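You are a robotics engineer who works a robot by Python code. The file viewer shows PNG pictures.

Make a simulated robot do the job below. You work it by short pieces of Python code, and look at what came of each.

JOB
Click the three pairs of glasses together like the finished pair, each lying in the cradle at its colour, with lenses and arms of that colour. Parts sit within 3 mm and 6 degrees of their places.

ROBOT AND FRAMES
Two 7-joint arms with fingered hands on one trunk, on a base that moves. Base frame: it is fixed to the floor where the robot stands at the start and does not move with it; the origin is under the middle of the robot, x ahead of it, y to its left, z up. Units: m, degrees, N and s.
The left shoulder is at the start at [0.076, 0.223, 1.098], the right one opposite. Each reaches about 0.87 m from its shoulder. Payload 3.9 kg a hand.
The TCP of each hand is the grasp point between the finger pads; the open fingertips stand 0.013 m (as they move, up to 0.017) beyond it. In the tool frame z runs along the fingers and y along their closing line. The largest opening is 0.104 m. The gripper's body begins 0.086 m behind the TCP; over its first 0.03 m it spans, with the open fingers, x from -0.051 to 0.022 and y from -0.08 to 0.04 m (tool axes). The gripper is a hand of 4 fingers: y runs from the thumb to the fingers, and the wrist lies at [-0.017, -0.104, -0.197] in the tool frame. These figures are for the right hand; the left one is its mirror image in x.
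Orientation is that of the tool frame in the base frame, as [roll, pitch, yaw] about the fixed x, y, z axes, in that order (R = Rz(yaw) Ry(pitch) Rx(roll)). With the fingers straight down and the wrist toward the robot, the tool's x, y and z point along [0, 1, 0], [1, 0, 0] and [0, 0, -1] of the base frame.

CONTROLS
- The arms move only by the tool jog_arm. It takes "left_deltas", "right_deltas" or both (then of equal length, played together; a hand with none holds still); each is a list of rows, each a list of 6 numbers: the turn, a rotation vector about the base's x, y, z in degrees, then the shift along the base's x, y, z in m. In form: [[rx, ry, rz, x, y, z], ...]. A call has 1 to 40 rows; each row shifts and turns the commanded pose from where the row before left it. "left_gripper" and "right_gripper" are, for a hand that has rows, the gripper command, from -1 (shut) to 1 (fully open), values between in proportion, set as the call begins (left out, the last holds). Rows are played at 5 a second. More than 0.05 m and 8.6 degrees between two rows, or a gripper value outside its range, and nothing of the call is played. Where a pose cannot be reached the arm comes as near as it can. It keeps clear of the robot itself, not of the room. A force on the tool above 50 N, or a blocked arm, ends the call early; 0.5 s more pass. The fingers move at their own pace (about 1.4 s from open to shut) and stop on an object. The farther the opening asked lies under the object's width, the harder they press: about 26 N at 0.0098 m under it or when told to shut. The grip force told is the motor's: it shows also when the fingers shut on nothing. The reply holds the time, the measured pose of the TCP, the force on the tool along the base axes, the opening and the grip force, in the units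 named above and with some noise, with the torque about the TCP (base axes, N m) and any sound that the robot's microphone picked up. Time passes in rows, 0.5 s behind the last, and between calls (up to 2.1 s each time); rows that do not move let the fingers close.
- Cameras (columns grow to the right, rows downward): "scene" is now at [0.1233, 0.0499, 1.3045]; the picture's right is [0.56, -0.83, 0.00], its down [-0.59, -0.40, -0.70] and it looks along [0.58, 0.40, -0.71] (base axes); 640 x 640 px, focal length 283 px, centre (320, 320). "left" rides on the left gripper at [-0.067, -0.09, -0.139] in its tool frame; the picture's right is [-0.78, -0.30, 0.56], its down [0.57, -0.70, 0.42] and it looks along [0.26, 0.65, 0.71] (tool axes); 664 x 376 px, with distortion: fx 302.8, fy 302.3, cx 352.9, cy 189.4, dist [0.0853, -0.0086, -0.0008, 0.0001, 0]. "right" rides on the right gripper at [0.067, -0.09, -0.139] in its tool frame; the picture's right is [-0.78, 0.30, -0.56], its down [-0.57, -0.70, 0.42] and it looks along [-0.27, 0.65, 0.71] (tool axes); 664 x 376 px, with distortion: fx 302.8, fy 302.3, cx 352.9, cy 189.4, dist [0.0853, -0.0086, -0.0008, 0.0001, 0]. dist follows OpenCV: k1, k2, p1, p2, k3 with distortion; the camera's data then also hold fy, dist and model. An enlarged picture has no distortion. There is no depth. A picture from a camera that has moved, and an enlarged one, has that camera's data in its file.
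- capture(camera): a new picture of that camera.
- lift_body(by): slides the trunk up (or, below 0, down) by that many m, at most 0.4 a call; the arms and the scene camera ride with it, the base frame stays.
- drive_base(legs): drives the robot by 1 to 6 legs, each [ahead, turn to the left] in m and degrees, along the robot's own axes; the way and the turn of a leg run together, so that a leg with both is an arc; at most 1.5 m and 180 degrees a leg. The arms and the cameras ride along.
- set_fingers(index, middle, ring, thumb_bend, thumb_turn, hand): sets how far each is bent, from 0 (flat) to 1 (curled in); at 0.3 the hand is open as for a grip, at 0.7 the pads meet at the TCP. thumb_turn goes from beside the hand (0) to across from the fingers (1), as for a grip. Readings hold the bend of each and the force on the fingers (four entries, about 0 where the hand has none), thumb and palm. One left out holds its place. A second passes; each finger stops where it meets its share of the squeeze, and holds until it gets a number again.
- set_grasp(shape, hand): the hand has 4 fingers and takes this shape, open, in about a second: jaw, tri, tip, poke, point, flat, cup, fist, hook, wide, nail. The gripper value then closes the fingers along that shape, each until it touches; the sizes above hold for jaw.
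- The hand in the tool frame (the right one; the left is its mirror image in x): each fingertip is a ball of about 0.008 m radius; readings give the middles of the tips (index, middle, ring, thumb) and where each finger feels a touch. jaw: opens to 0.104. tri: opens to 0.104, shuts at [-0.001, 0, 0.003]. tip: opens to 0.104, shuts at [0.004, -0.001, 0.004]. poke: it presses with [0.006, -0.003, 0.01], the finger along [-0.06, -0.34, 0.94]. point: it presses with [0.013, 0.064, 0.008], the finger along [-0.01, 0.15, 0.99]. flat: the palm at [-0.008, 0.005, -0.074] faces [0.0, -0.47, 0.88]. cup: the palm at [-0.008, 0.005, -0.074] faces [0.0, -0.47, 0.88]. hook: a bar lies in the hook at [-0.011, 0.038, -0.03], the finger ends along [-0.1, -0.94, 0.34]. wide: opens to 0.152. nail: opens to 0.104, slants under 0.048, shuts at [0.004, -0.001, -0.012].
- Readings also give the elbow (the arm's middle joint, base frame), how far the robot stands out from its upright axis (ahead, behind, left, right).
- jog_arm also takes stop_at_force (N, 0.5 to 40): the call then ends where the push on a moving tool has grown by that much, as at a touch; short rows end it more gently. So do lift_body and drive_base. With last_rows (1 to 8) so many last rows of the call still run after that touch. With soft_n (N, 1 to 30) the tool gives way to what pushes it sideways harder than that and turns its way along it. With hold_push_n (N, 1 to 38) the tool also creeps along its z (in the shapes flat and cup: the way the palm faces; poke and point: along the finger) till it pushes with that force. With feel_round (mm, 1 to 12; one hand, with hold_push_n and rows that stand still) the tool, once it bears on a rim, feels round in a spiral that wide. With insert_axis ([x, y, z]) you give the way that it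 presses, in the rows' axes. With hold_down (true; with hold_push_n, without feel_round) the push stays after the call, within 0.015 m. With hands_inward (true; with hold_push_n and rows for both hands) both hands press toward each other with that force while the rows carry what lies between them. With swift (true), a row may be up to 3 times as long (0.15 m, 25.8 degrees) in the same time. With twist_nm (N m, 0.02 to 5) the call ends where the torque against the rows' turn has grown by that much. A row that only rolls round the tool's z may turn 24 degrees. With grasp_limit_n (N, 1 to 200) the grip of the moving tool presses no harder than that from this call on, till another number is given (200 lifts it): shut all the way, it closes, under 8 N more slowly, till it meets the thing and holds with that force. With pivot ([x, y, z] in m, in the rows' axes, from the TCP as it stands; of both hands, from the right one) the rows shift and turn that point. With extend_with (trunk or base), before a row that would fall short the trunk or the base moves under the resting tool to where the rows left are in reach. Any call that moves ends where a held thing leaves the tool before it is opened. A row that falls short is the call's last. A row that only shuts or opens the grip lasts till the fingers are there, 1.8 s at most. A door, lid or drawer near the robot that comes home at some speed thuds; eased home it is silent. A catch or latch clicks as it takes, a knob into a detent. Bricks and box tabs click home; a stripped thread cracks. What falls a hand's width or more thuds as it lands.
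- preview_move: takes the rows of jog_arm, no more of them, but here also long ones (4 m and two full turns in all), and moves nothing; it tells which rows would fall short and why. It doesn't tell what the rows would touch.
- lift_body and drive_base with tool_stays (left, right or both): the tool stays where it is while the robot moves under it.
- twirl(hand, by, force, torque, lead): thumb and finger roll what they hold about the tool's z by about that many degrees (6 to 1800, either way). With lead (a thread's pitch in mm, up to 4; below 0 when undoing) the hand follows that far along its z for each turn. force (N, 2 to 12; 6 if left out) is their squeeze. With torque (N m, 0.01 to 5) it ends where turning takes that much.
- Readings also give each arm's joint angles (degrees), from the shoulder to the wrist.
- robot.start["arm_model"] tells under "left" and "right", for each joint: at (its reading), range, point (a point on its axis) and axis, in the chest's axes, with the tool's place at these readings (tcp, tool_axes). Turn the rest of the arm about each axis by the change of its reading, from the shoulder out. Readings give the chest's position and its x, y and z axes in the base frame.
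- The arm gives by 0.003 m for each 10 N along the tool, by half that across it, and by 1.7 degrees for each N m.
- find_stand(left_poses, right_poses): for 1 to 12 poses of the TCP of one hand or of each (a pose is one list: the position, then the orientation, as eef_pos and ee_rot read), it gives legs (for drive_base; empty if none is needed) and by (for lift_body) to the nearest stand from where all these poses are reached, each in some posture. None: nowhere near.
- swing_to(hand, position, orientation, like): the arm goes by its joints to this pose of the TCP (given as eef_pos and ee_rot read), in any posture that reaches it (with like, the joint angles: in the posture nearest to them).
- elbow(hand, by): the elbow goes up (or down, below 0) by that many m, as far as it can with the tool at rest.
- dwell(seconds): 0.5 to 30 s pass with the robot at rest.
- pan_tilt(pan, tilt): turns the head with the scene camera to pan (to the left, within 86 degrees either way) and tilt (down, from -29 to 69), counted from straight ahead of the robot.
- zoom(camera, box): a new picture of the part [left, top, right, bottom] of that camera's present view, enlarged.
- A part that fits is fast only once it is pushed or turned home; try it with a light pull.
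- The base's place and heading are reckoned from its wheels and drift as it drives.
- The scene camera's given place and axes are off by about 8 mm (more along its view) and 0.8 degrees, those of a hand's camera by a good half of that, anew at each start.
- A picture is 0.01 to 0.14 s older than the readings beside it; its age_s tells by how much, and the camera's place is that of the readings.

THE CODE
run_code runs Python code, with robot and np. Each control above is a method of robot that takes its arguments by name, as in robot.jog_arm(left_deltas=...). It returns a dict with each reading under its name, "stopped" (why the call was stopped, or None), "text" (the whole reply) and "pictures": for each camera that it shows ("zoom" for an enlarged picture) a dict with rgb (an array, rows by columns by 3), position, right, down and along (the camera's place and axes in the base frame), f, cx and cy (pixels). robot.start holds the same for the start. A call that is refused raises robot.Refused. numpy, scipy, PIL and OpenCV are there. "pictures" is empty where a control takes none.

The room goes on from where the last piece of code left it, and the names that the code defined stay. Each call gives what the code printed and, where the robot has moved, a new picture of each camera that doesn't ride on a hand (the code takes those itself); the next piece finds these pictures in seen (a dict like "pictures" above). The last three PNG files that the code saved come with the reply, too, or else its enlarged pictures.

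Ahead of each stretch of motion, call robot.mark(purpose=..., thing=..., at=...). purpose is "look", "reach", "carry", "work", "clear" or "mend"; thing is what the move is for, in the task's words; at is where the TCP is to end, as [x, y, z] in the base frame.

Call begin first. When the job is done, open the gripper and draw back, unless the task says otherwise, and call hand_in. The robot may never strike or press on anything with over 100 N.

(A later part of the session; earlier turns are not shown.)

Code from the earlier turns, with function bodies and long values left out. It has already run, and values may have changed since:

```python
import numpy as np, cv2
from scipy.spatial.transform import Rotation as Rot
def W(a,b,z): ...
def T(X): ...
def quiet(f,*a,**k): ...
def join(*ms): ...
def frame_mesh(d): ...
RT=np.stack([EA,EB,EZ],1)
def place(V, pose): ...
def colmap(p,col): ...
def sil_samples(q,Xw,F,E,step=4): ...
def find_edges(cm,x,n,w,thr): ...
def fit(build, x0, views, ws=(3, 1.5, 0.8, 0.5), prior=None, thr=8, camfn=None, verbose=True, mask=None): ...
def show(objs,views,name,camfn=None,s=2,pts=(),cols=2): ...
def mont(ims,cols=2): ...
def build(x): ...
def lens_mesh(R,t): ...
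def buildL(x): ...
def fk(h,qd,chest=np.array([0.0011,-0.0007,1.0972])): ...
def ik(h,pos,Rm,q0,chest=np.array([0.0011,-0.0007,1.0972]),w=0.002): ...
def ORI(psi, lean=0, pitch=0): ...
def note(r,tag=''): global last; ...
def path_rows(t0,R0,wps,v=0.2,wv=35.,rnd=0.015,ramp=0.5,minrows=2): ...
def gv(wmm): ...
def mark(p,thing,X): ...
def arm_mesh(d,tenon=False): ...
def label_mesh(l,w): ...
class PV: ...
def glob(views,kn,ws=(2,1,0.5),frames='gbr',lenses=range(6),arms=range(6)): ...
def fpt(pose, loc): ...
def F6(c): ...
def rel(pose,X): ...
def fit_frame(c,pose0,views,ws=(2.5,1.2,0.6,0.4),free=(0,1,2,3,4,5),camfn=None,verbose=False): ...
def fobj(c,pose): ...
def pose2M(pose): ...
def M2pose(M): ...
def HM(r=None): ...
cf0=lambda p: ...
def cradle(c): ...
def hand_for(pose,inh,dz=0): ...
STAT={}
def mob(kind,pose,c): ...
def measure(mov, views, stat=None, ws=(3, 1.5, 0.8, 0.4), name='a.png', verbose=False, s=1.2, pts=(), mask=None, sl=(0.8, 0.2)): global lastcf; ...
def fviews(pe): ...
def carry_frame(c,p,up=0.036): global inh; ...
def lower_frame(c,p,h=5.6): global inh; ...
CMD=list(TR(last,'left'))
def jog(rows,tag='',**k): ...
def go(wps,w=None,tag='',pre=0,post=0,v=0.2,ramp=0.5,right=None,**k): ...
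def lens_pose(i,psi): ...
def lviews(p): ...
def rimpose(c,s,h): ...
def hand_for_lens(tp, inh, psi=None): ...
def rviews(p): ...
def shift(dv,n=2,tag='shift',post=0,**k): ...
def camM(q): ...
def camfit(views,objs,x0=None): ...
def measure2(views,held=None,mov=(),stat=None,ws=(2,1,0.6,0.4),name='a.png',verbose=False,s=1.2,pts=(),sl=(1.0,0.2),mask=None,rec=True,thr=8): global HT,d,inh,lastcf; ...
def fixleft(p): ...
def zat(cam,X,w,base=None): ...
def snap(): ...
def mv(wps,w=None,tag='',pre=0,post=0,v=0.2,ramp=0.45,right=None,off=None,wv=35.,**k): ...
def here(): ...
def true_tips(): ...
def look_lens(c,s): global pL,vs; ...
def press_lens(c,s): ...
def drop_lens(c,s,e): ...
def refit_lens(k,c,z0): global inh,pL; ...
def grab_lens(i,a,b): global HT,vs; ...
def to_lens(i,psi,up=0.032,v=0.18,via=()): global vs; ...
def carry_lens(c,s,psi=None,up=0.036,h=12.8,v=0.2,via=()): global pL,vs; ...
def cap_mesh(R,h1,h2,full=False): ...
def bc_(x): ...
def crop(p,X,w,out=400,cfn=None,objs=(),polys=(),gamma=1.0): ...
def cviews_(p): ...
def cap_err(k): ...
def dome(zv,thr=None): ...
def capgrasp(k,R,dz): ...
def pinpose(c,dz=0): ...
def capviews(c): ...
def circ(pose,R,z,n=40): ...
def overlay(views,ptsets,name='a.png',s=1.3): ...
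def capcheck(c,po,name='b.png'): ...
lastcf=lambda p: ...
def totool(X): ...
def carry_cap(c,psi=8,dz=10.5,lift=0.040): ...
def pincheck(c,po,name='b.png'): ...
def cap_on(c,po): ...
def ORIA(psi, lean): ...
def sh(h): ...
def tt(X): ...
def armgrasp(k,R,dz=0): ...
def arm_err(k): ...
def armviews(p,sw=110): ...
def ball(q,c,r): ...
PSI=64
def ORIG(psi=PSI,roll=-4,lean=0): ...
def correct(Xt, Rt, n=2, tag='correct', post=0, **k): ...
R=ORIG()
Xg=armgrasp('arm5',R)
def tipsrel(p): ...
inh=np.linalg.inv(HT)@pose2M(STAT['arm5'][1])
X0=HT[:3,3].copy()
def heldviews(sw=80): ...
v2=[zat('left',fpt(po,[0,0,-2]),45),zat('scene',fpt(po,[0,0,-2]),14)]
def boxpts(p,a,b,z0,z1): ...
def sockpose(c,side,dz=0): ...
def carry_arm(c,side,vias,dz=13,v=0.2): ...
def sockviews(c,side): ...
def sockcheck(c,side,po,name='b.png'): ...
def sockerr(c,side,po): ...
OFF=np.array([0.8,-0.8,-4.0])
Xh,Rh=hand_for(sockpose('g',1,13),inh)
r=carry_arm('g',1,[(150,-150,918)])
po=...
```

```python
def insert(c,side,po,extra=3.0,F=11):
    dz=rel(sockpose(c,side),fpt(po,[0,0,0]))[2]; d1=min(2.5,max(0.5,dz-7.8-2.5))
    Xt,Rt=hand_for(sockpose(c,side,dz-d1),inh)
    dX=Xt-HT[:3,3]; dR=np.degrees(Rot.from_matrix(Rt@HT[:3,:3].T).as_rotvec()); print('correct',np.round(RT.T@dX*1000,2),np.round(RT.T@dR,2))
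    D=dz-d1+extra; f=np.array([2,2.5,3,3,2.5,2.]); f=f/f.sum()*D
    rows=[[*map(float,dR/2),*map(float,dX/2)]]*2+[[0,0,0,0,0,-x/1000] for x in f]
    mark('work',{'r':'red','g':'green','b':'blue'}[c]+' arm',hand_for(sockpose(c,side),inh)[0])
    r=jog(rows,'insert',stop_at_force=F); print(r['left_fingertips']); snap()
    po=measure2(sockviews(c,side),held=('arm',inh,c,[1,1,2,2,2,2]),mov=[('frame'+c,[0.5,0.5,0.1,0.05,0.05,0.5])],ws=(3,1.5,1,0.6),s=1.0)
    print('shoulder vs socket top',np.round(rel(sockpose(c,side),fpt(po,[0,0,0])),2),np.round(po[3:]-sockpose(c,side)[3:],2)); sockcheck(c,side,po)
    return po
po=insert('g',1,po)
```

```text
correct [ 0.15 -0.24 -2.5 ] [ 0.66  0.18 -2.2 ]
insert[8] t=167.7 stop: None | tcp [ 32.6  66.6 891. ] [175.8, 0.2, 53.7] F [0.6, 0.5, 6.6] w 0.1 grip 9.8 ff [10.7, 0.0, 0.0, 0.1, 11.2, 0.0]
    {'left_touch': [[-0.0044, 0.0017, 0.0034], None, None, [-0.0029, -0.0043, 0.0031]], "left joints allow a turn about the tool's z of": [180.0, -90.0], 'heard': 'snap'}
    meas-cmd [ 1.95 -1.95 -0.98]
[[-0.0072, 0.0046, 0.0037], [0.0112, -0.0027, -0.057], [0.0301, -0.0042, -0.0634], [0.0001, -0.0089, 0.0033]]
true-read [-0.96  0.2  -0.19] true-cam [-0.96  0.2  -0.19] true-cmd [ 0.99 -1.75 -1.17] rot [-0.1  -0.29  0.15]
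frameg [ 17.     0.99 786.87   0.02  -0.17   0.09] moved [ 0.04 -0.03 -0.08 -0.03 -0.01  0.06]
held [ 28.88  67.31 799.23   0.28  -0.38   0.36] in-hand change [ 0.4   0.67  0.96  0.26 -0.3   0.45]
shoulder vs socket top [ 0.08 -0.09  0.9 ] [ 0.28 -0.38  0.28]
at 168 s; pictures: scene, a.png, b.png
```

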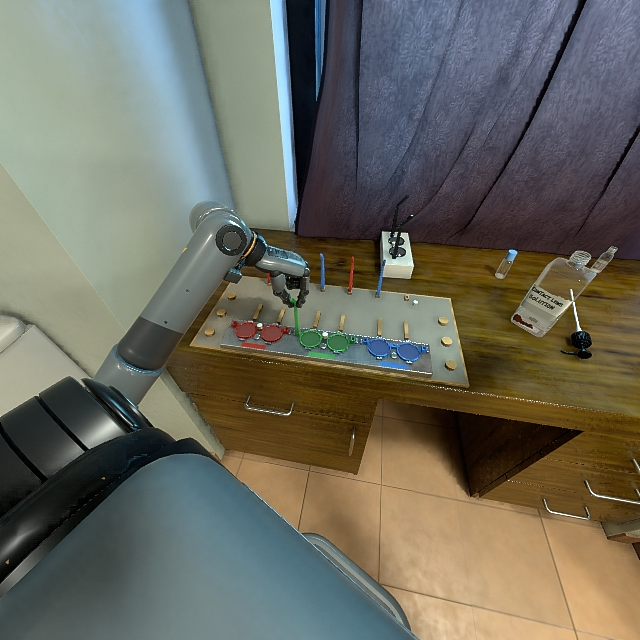

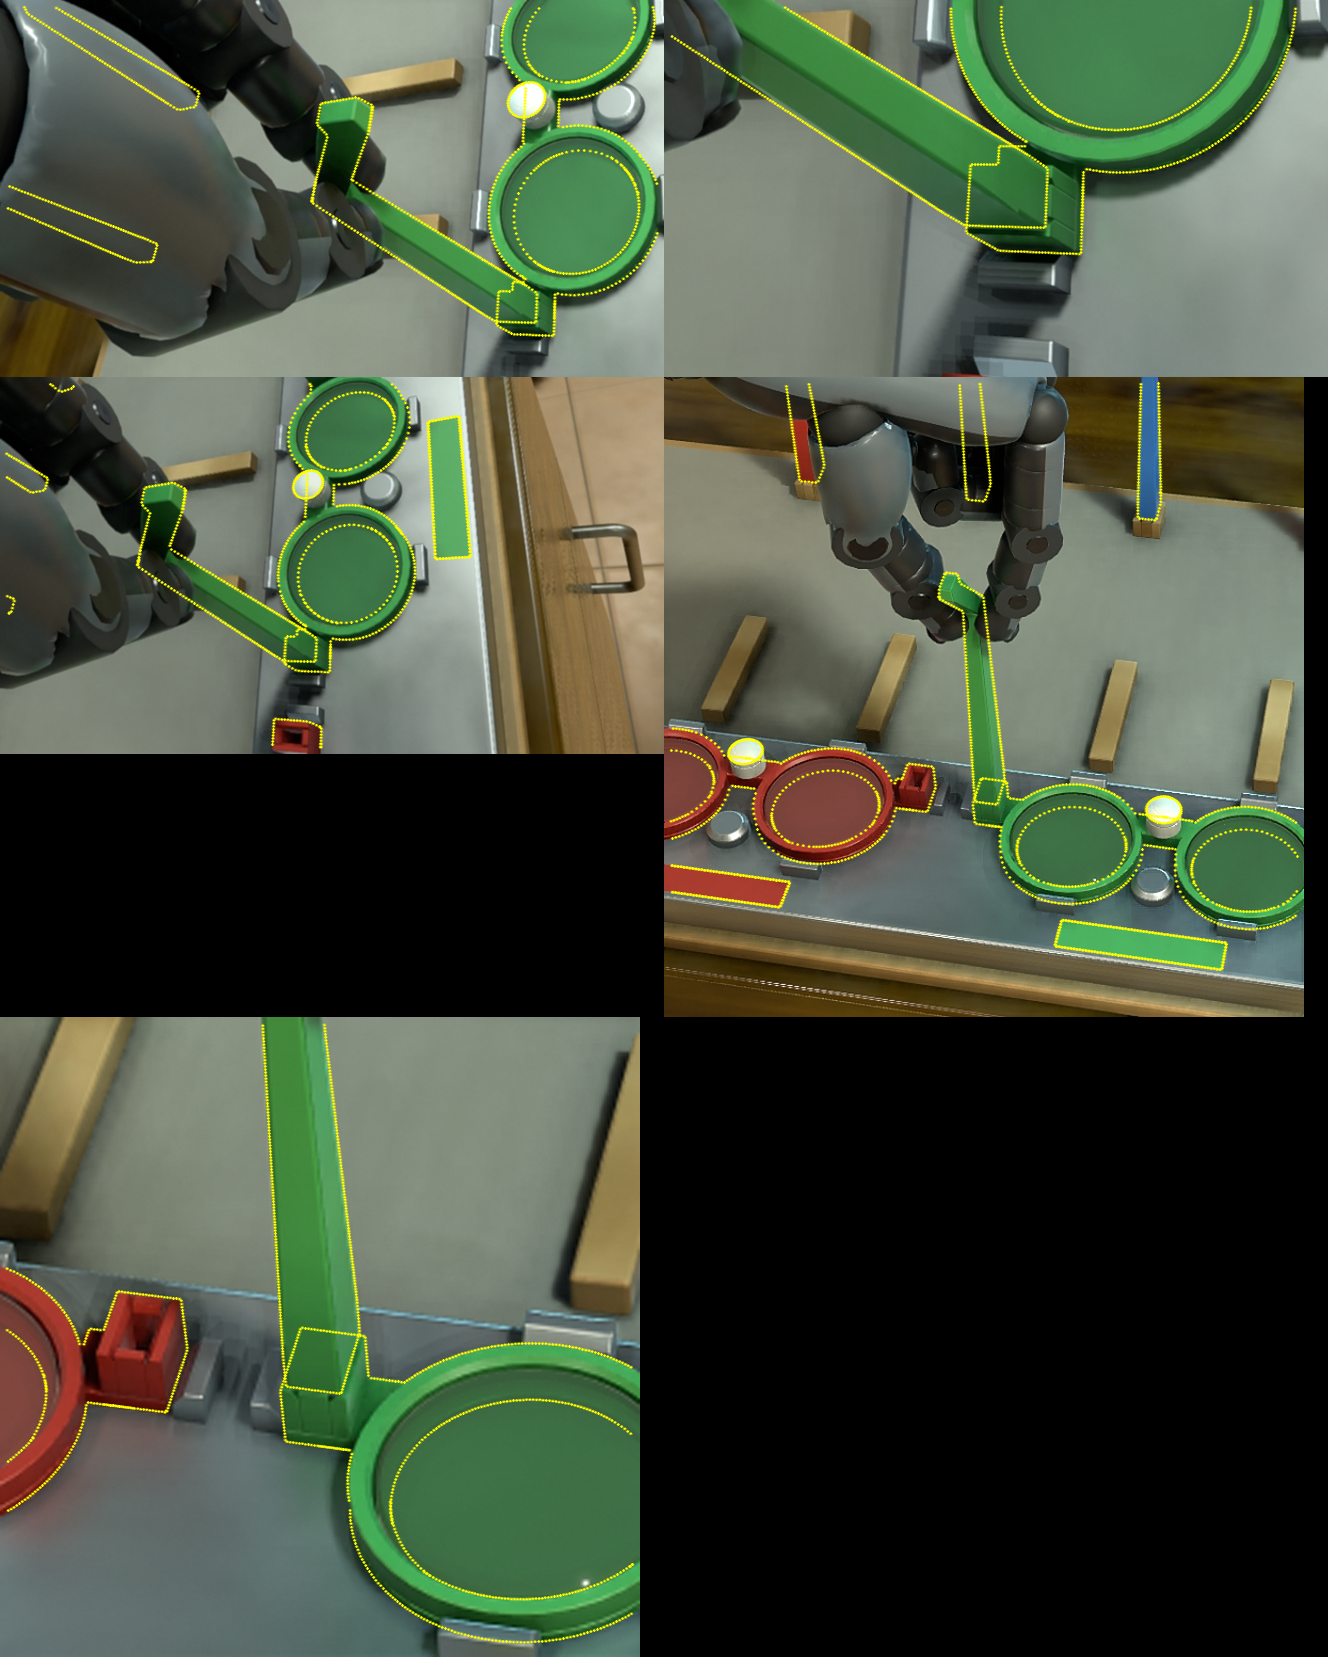

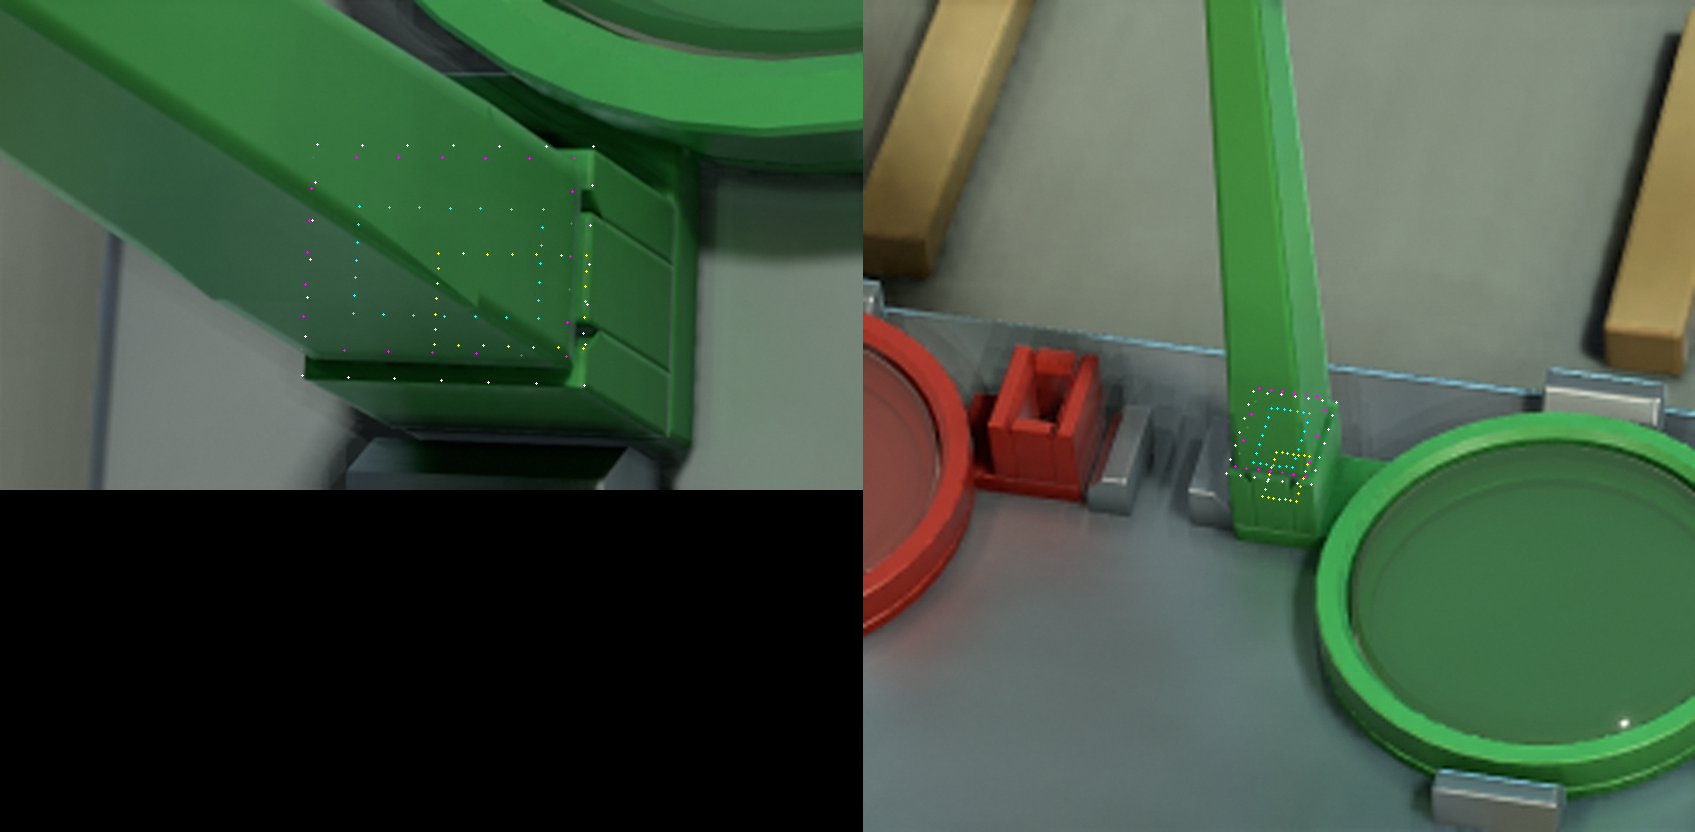

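```python
STAT['gL']=('arm',sockpose('g',1,0.8),'g')
def release_arm(name,w=14):
    global OFF
    mark('clear',name,CMD[0]+RT@np.array([0.04,0,0.005]))
    r=jog([[0,0,0,0,0,0.002],[0.]*6],'open',left_gripper=gv(w)); print(r['left_fingertips'])
    OFF=np.array([1.0,-1.2,-4.0]); return CMD[0]+RT@OFF/1000
X0=release_arm('green arm')
R8=ORI(8); Xg=capgrasp('cap2',R8,4.0); print(T(Xg))
mark('reach','nose cap',Xg)
r=mv([(X0+RT@np.array([45,0,4])/1000,CMD[1],0.1),(W(105,-200,865),R8)],tag='toward cap2',v=0.2,ramp=0.4)
r=note(robot.set_grasp(shape='nail',hand='left'),'nail')
snap()
measure2([zat('left',W(*STAT['cap2'][1][:3]),200),zat('left',W(80,-220,790),600),zat('scene',W(*STAT['cap2'][1][:3]),50),zat('scene',fpt(STAT['gL'][1],[0,0,50]),110)],mov=[('cap2',[0.5,0.5,0.01,0.01,0.01,0.01]),('gL',[1,1,1,2,2,3])],ws=(2,1,0.6),s=1.0)
```

```text
open[2] t=168.6 stop: None | tcp [ 31.4  66.6 889.6] [175.9, 0.5, 53.7] F [-0.2, 0.2, -0.8] w 5.1 grip 0.1 ff [0.0, 0.0, 0.0, 0.0, 0.1, 0.0]
    {"left joints allow a turn about the tool's z of": [180.0, -90.0]}
    meas-cmd [ 0.74 -1.95 -4.38]
[[-0.0081, 0.0081, 0.0048], [0.0112, -0.0027, -0.057], [0.0301, -0.0042, -0.0634], [0.0014, -0.013, 0.0036]]
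[ 212.0007 -217.4926  768.2   ]
toward cap2[12] t=171.5 stop: None | tcp [ 104.1 -201.3  865. ] [-180.0, -0.3, 106.6] F [0.1, -0.2, -0.5] w 12.5 grip 0.0 ff [0.0, 0.0, 0.1, 0.1, 0.0, 0.1]
    {"left joints allow a turn about the tool's z of": [150.0, -40.0]}
    meas-cmd [ 0.1  -2.47 -4.  ]
    read-target [-0.9  -1.27  0.  ] elbow [-156.   95.  905.] chest z 1.0966 [38.0, 23.8, -30.3, 99.9, 10.6, -96.7, 54.9]
nail t=172.4 stop: None | tcp [ 103.9 -200.9  864.8] [-179.9, -0.2, 106.5] F [-0.9, -0.1, -0.2] w 92.5 grip 0.1 ff [0.1, 0.1, 0.0, 0.1, 0.1, 0.1]
true-read [0.37 0.28 0.93] true-cam [0.37 0.28 0.93] true-cmd [ 0.32 -1.8  -3.27] rot [0.25 0.02 0.02]
cap2 [ 208.2  -221.77  771.      0.     -0.     -0.  ] moved [-0.23 -0.44 -0.    0.   -0.   -0.  ]
gL [ 28.71  67.2  798.89  -0.17   0.42   1.61] moved [-0.09 -0.2  -0.25 -0.17  0.42  1.52]
at 173 s; pictures: scene, a.png
```

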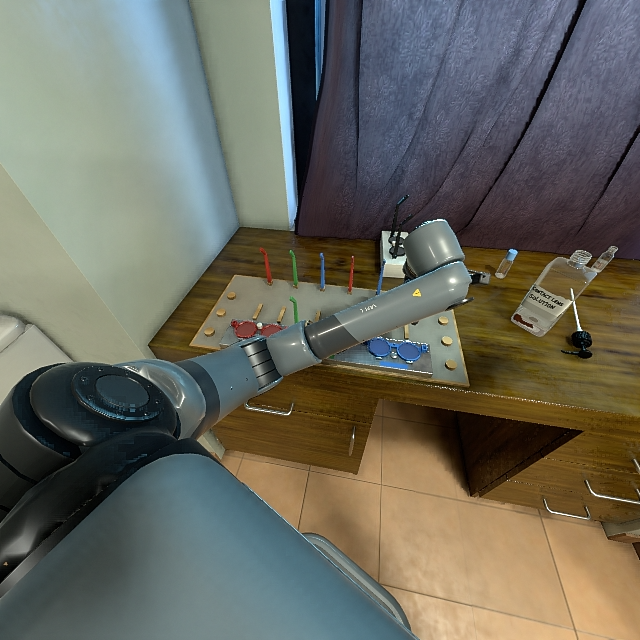

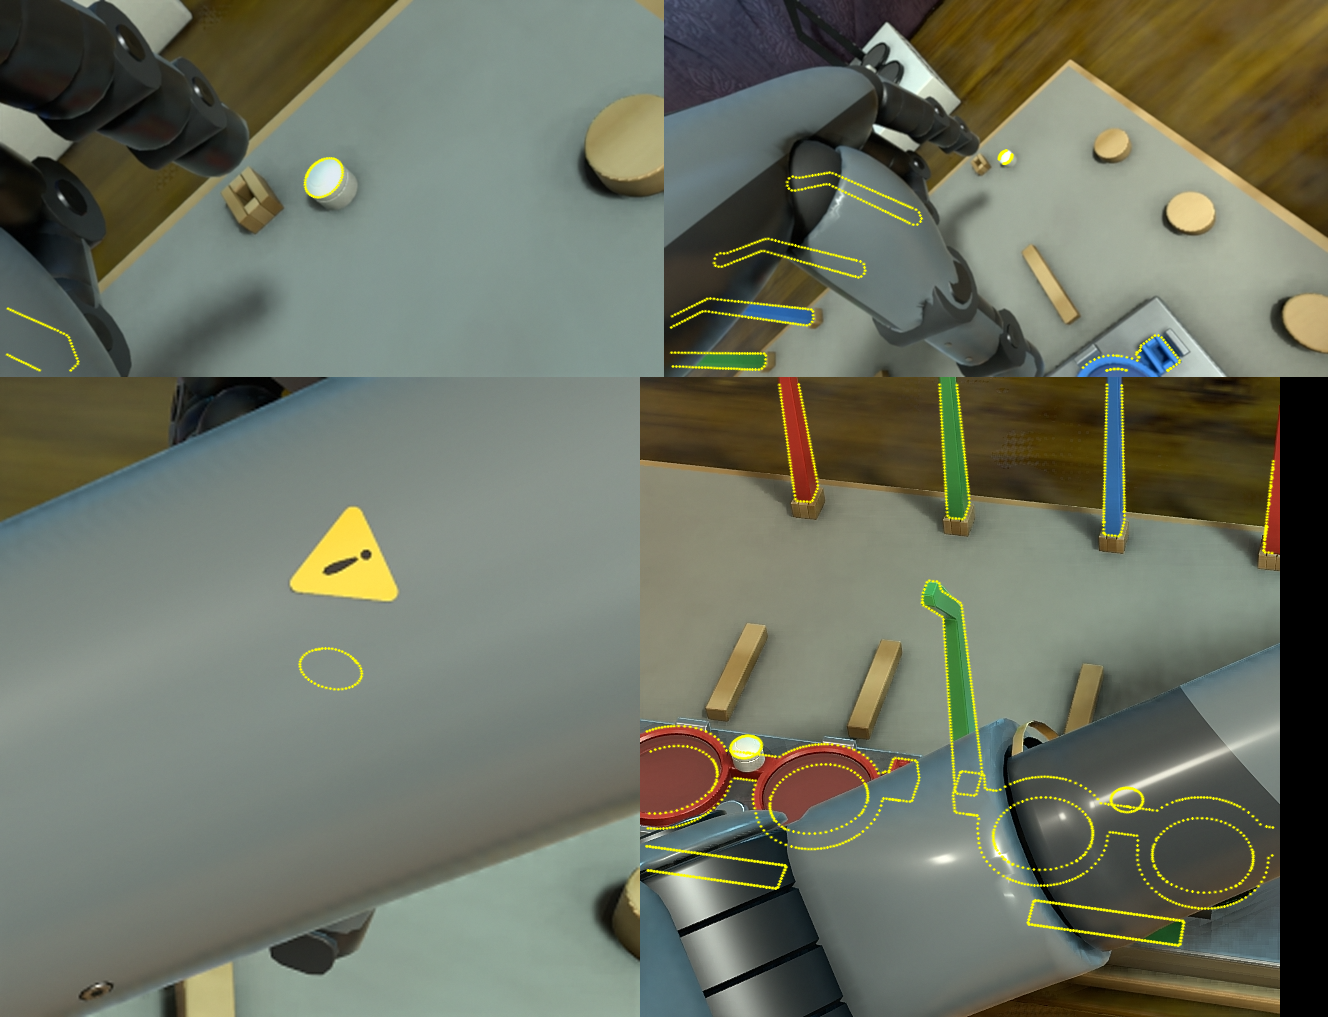

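```python
OFF=np.array([0.3,-1.3,-3.5]); Xg=capgrasp('cap2',R8,3.5)
mark('reach','nose cap',Xg)
r=mv([(Xg+RT@np.array([-12,0,48])/1000,R8),(Xg+np.array([0,0,0.026]),R8,0.1),(Xg,R8,0.06)],w=24,tag='to cap2',v=0.13,ramp=0.35)
snap()
measure2(cviews_(STAT['cap2'][1]),mov=[('cap2',[0.3,0.3,0.01,0.01,0.01,0.01])],ws=(2,1,0.5))
print(cap_err('cap2'))
```

```text
to cap2[10] t=175.8 stop: None | tcp [ 212.8 -218.5  765.9] [-179.9, -0.3, 106.5] F [-0.1, 0.8, 1.1] w 23.9 grip 0.2 ff [0.0, 0.1, 0.0, 0.0, 0.0, 0.1]
    {"left joints allow a turn about the tool's z of": [80.0, -50.0]}
    meas-cmd [ 1.35 -1.91 -5.3 ]
    read-target [ 1.05 -0.61 -1.8 ] elbow [-138.   53.  931.] chest z 1.0966 [46.9, 19.4, -33.4, 63.8, 12.3, -70.5, 51.8]
true-read [-1.41 -0.1   0.72] true-cam [-1.41 -0.1   0.72] true-cmd [-0.05 -2.01 -4.58] rot [0.48 0.09 0.14]
cap2 [ 208.44 -221.71  771.     -0.      0.     -0.  ] moved [ 0.23  0.07  0.   -0.    0.   -0.  ]
[-0.5696 -0.8387  2.3955]
at 176 s; pictures: scene, a.png
```

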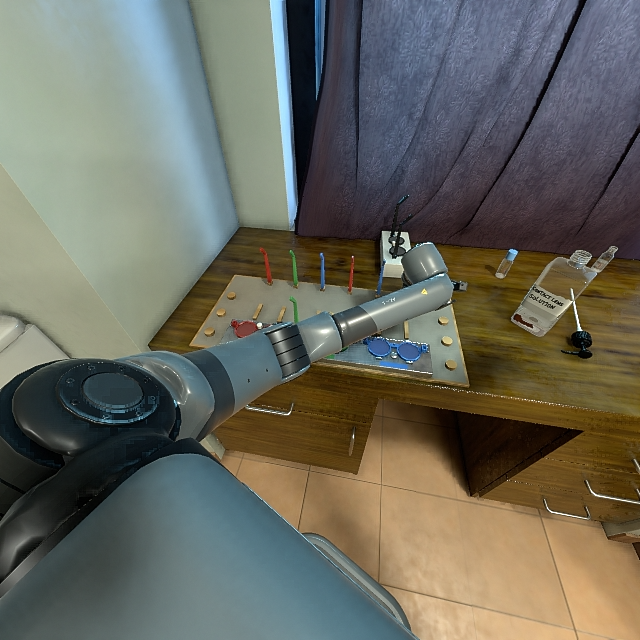

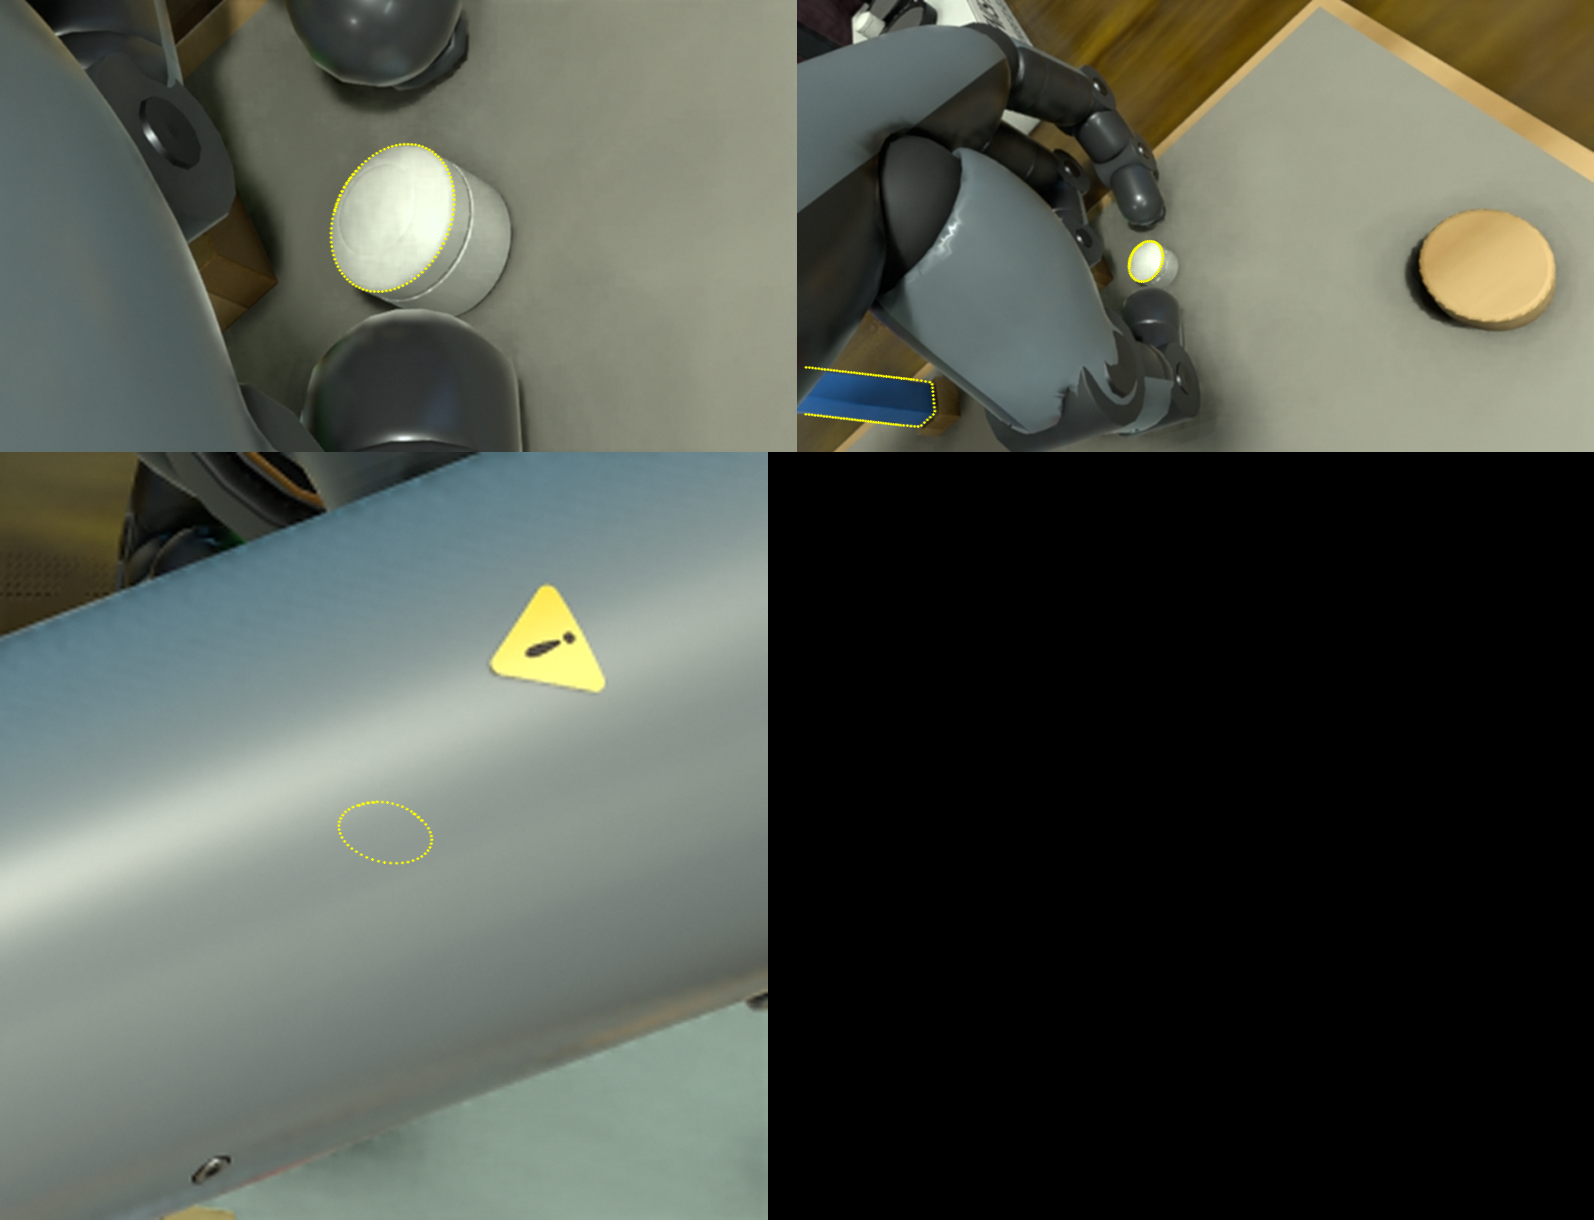

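```python
mark('reach','nose cap',Xg-np.array([0,0,0.0035]))
r=shift([0.55,0.8,-2.9],2,'touch',stop_at_force=3)
r=jog([[0.]*6]*3,'pinch',left_gripper=-1,grasp_limit_n=5,hold_push_n=3)
print(r['left_fingertips'],r['left_finger forces'])
snap()
p=STAT['cap2'][1]; vs=cviews_(p)[:2]
measure2(vs,mov=[('cap2',[1,1,0.1,1,1,0.01])],ws=(1.5,0.8,0.5))
print(np.round(np.linalg.inv(HT)@pose2M(STAT['cap2'][1]),4))
```

```text
touch[2] t=176.5 stop: None | tcp [ 212.6 -218.   764. ] [-179.9, -0.2, 106.5] F [-0.1, -0.1, 0.0] w 24.0 grip 0.0 ff [0.5, 0.0, 0.0, 0.1, 0.0, 0.0]
    {'left_touch': [[-0.01, 0.0173, -0.004], None, None, None], "left joints allow a turn about the tool's z of": [70.0, -50.0]}
    meas-cmd [ 0.6  -2.18 -4.3 ]
pinch[3] t=178.6 stop: None | tcp [ 212.7 -216.7  764.8] [180.0, -0.2, 106.5] F [0.2, -0.9, 2.6] w 8.1 grip 4.9 ff [5.5, 0.0, 0.0, 0.1, 4.6, 0.0]
    {'left_mean force': [-0.33, 0.23, 2.9], 'left_touch': [[-0.0072, 0.0048, -0.0097], None, None, [-0.0023, -0.0091, -0.0119]], "left joints allow a turn about the tool's z of": [80.0, -50.0]}
    meas-cmd [ 0.64 -0.88 -3.5 ]
[[-0.0084, 0.0088, -0.012], [0.012, -0.0026, -0.0553], [0.0306, -0.0061, -0.0617], [-0.0009, -0.0143, -0.0131]] [5.5, 0.0, 0.0, 0.1, 4.6, 0.0]
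true-read [-0.32 -0.35  0.11] true-cam [-0.32 -0.35  0.11] true-cmd [ 0.32 -1.23 -3.39] rot [ 0.18 -0.04  0.22]
cap2 [ 208.41 -221.36  771.      0.13    0.52   -0.  ] moved [-0.03  0.35  0.    0.13  0.52  0.  ]
[[ 0.1354  0.9908  0.0021 -0.0048]
 [ 0.9907 -0.1354  0.0096 -0.0033]
 [ 0.0098  0.0008 -1.     -0.0061]
 [ 0.      0.      0.      1.    ]]
at 179 s; pictures: scene, a.png
```

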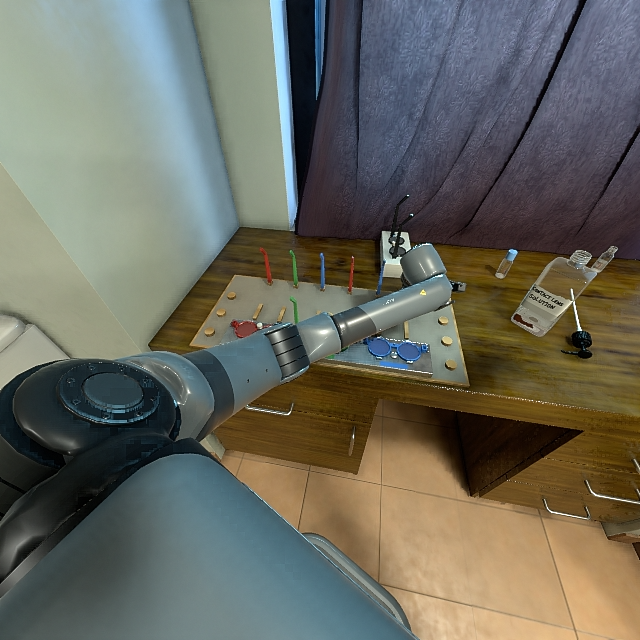

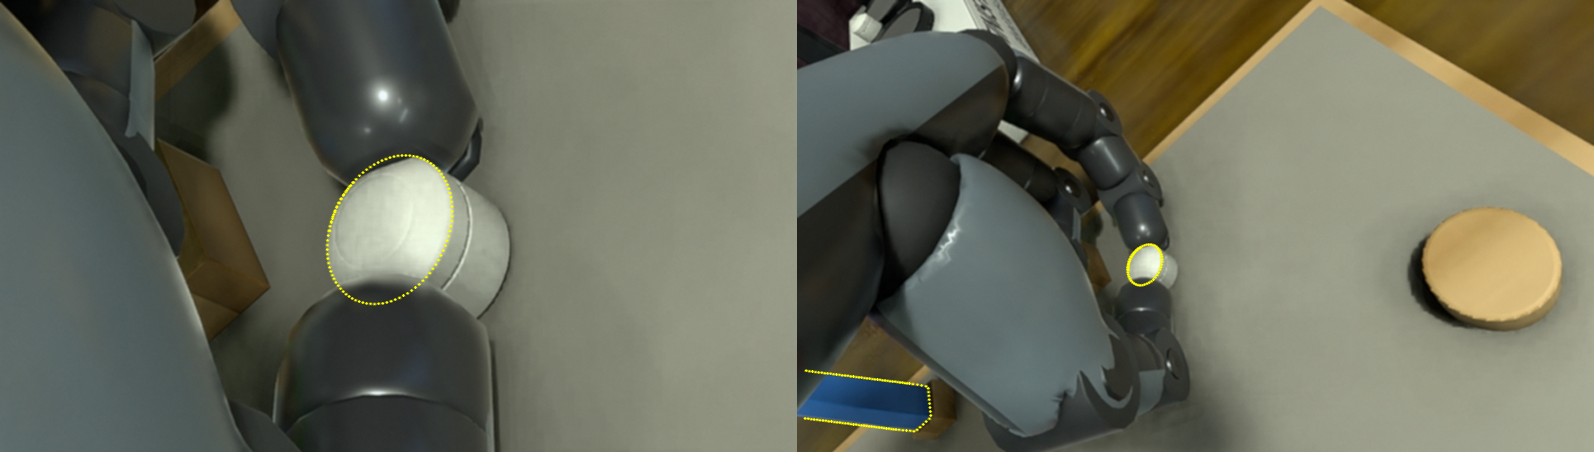

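```python
inh=np.linalg.inv(HT)@pose2M(np.r_[STAT['cap2'][1][:2],771,0,0,0]); STAT.pop('cap2')
OFF=np.array([0.8,-1.3,-4.0])
r=carry_cap('b')
po=measure2(capviews('b'),held=('cap',inh,'w',[1,1,0.5,3,3,0.01]),mov=[('frameb',[0.5,0.5,0.1,0.05,0.05,0.5])],ws=(2,1,0.6))
print(po[:3]-pinpose('b')[:3]); pincheck('b',po)
```

```text
cap over pin[14] t=181.9 stop: None | tcp [  33.3 -157.   796.4] [-179.9, 0.0, 106.4] F [-1.1, 0.0, -0.4] w 7.5 grip 5.1 ff [4.9, 0.0, 0.1, 0.1, 4.9, 0.0]
    {'left_touch': [[-0.0078, 0.0043, -0.0115], None, None, [-0.0005, -0.008, -0.0127]], "left joints allow a turn about the tool's z of": [250.0, -50.0]}
    meas-cmd [ 0.49 -2.21 -5.16]
    read-target [-0.31 -0.91 -1.16] elbow [-221.  150.  854.] chest z 1.0971 [19.4, 26.0, -32.9, 114.7, 2.0, -94.3, 57.3]
[[-0.0084, 0.0088, -0.012], [0.012, -0.0026, -0.0553], [0.0305, -0.0052, -0.0625], [0.0001, -0.0143, -0.0127]]
true-read [0.39 1.5  0.73] true-cam [0.39 1.5  0.73] true-cmd [ 0.88 -0.71 -4.43] rot [ 0.08 -0.08  0.06]
frameb [  18.86 -160.54  787.11   -0.03   -0.2    -0.38] moved [ 0.21 -0.16 -0.02  0.    0.01 -0.31]
held [  29.86 -159.66  803.27    1.29    2.05   -0.13] in-hand change [0.09 0.14 0.05 1.39 2.09 0.  ]
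[-0.0839  0.9434 10.1238]
at 182 s; pictures: scene, a.png, b.png
```

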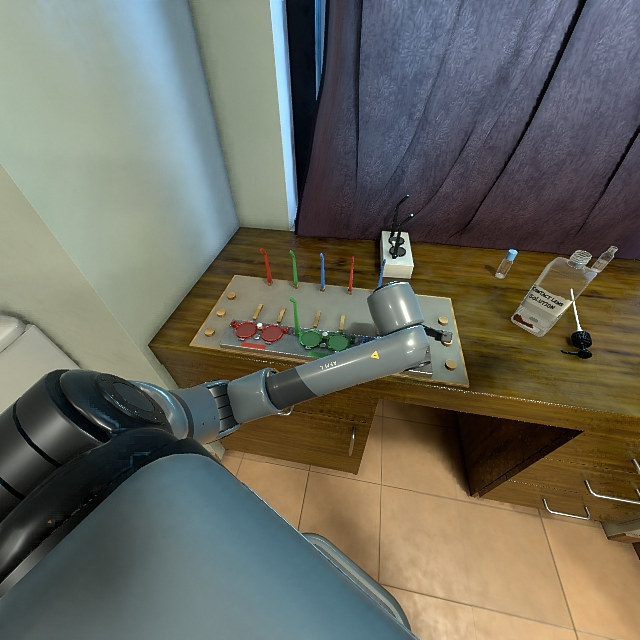

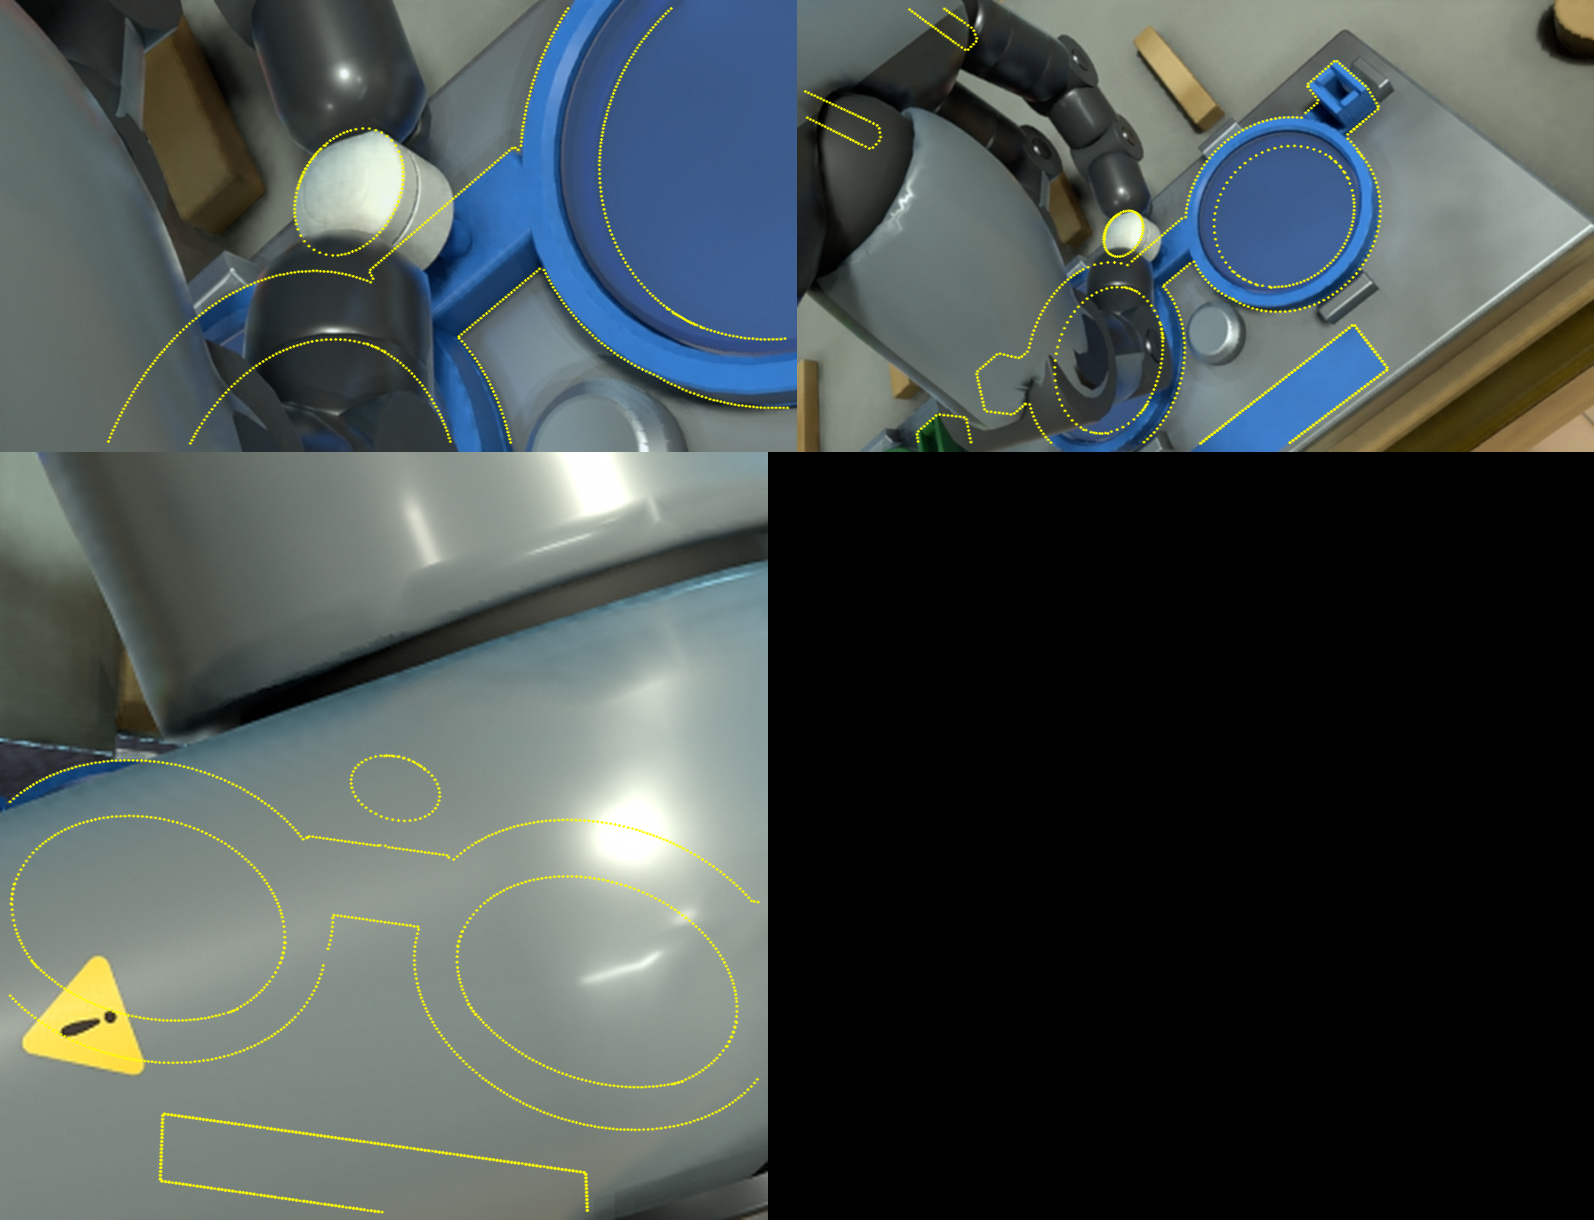

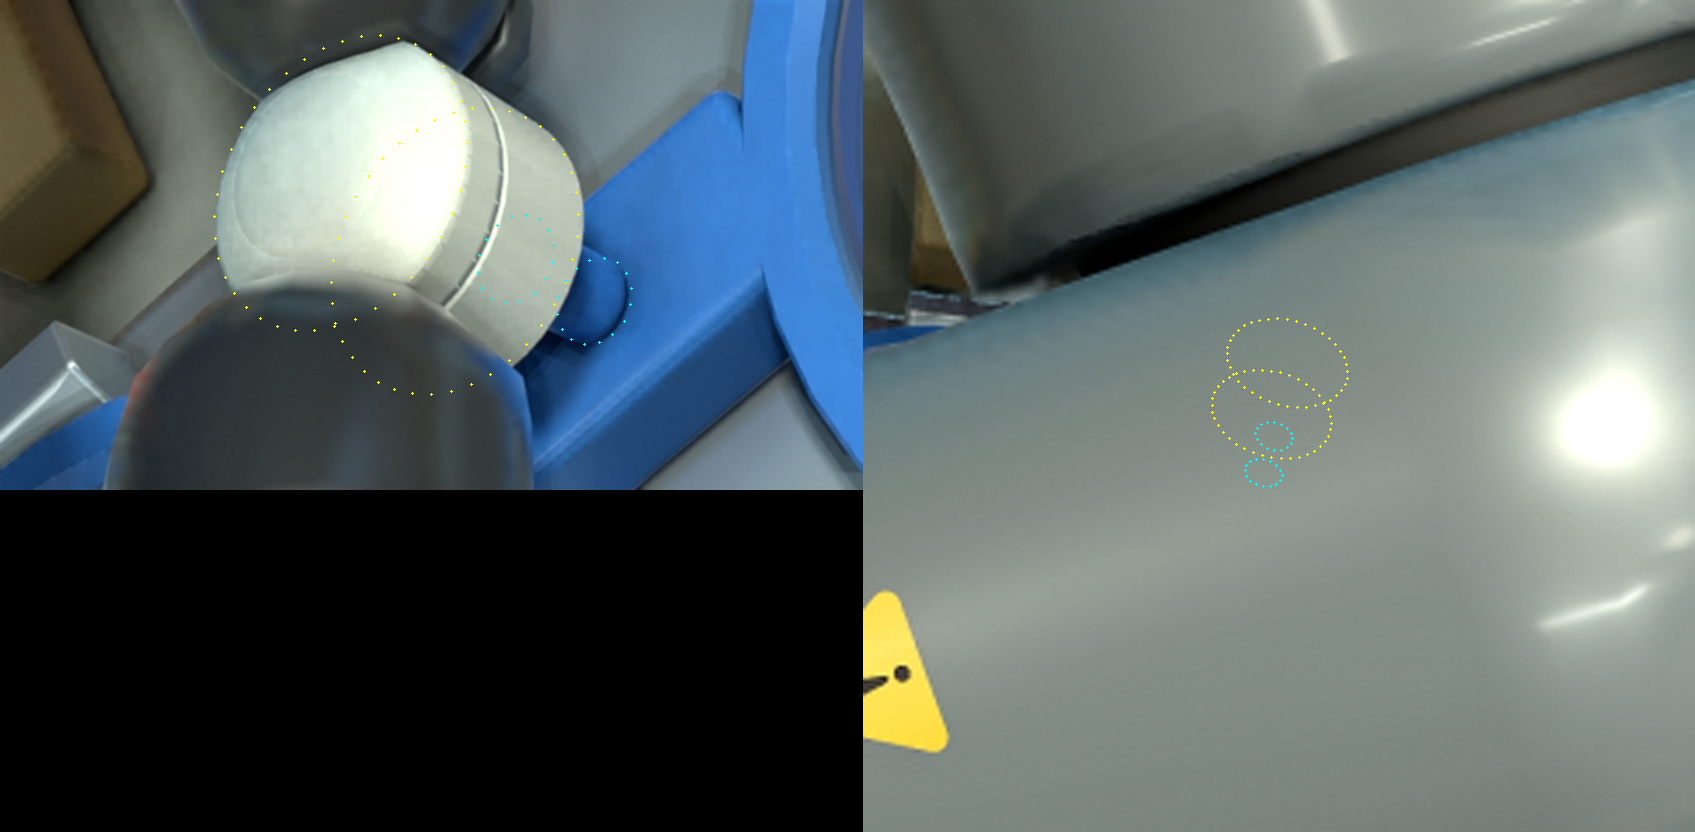

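```python
po[1]-=0.15; po=cap_on('b',po)
```

```text
cap on[6] t=183.4 stop: None | tcp [  33.  -157.3  786.6] [-180.0, 0.1, 106.4] F [-0.7, 1.2, 4.0] w 8.1 grip 4.9 ff [7.3, 0.0, 0.0, 0.1, 7.4, 0.1]
    {'left_touch': [[-0.0077, 0.0038, -0.0106], None, None, [-0.0019, -0.0086, -0.0121]], "left joints allow a turn about the tool's z of": [250.0, -60.0], 'heard': 'snap'}
    meas-cmd [ 0.06 -1.7  -3.14]
true-read [0.38 0.89 0.53] true-cam [0.38 0.89 0.53] true-cmd [ 0.44 -0.81 -2.61] rot [ 0.02 -0.11  0.05]
frameb [  18.6  -160.49  787.09   -0.04   -0.19   -0.38] moved [-0.27  0.05 -0.02 -0.    0.01  0.  ]
held [  29.62 -160.27  794.05    1.56    0.97   -0.17] in-hand change [ 0.1   0.3   0.78  0.34 -1.05 -0.  ]
[-0.0526  0.2911  0.9255]
at 183 s; pictures: scene, a.png
```

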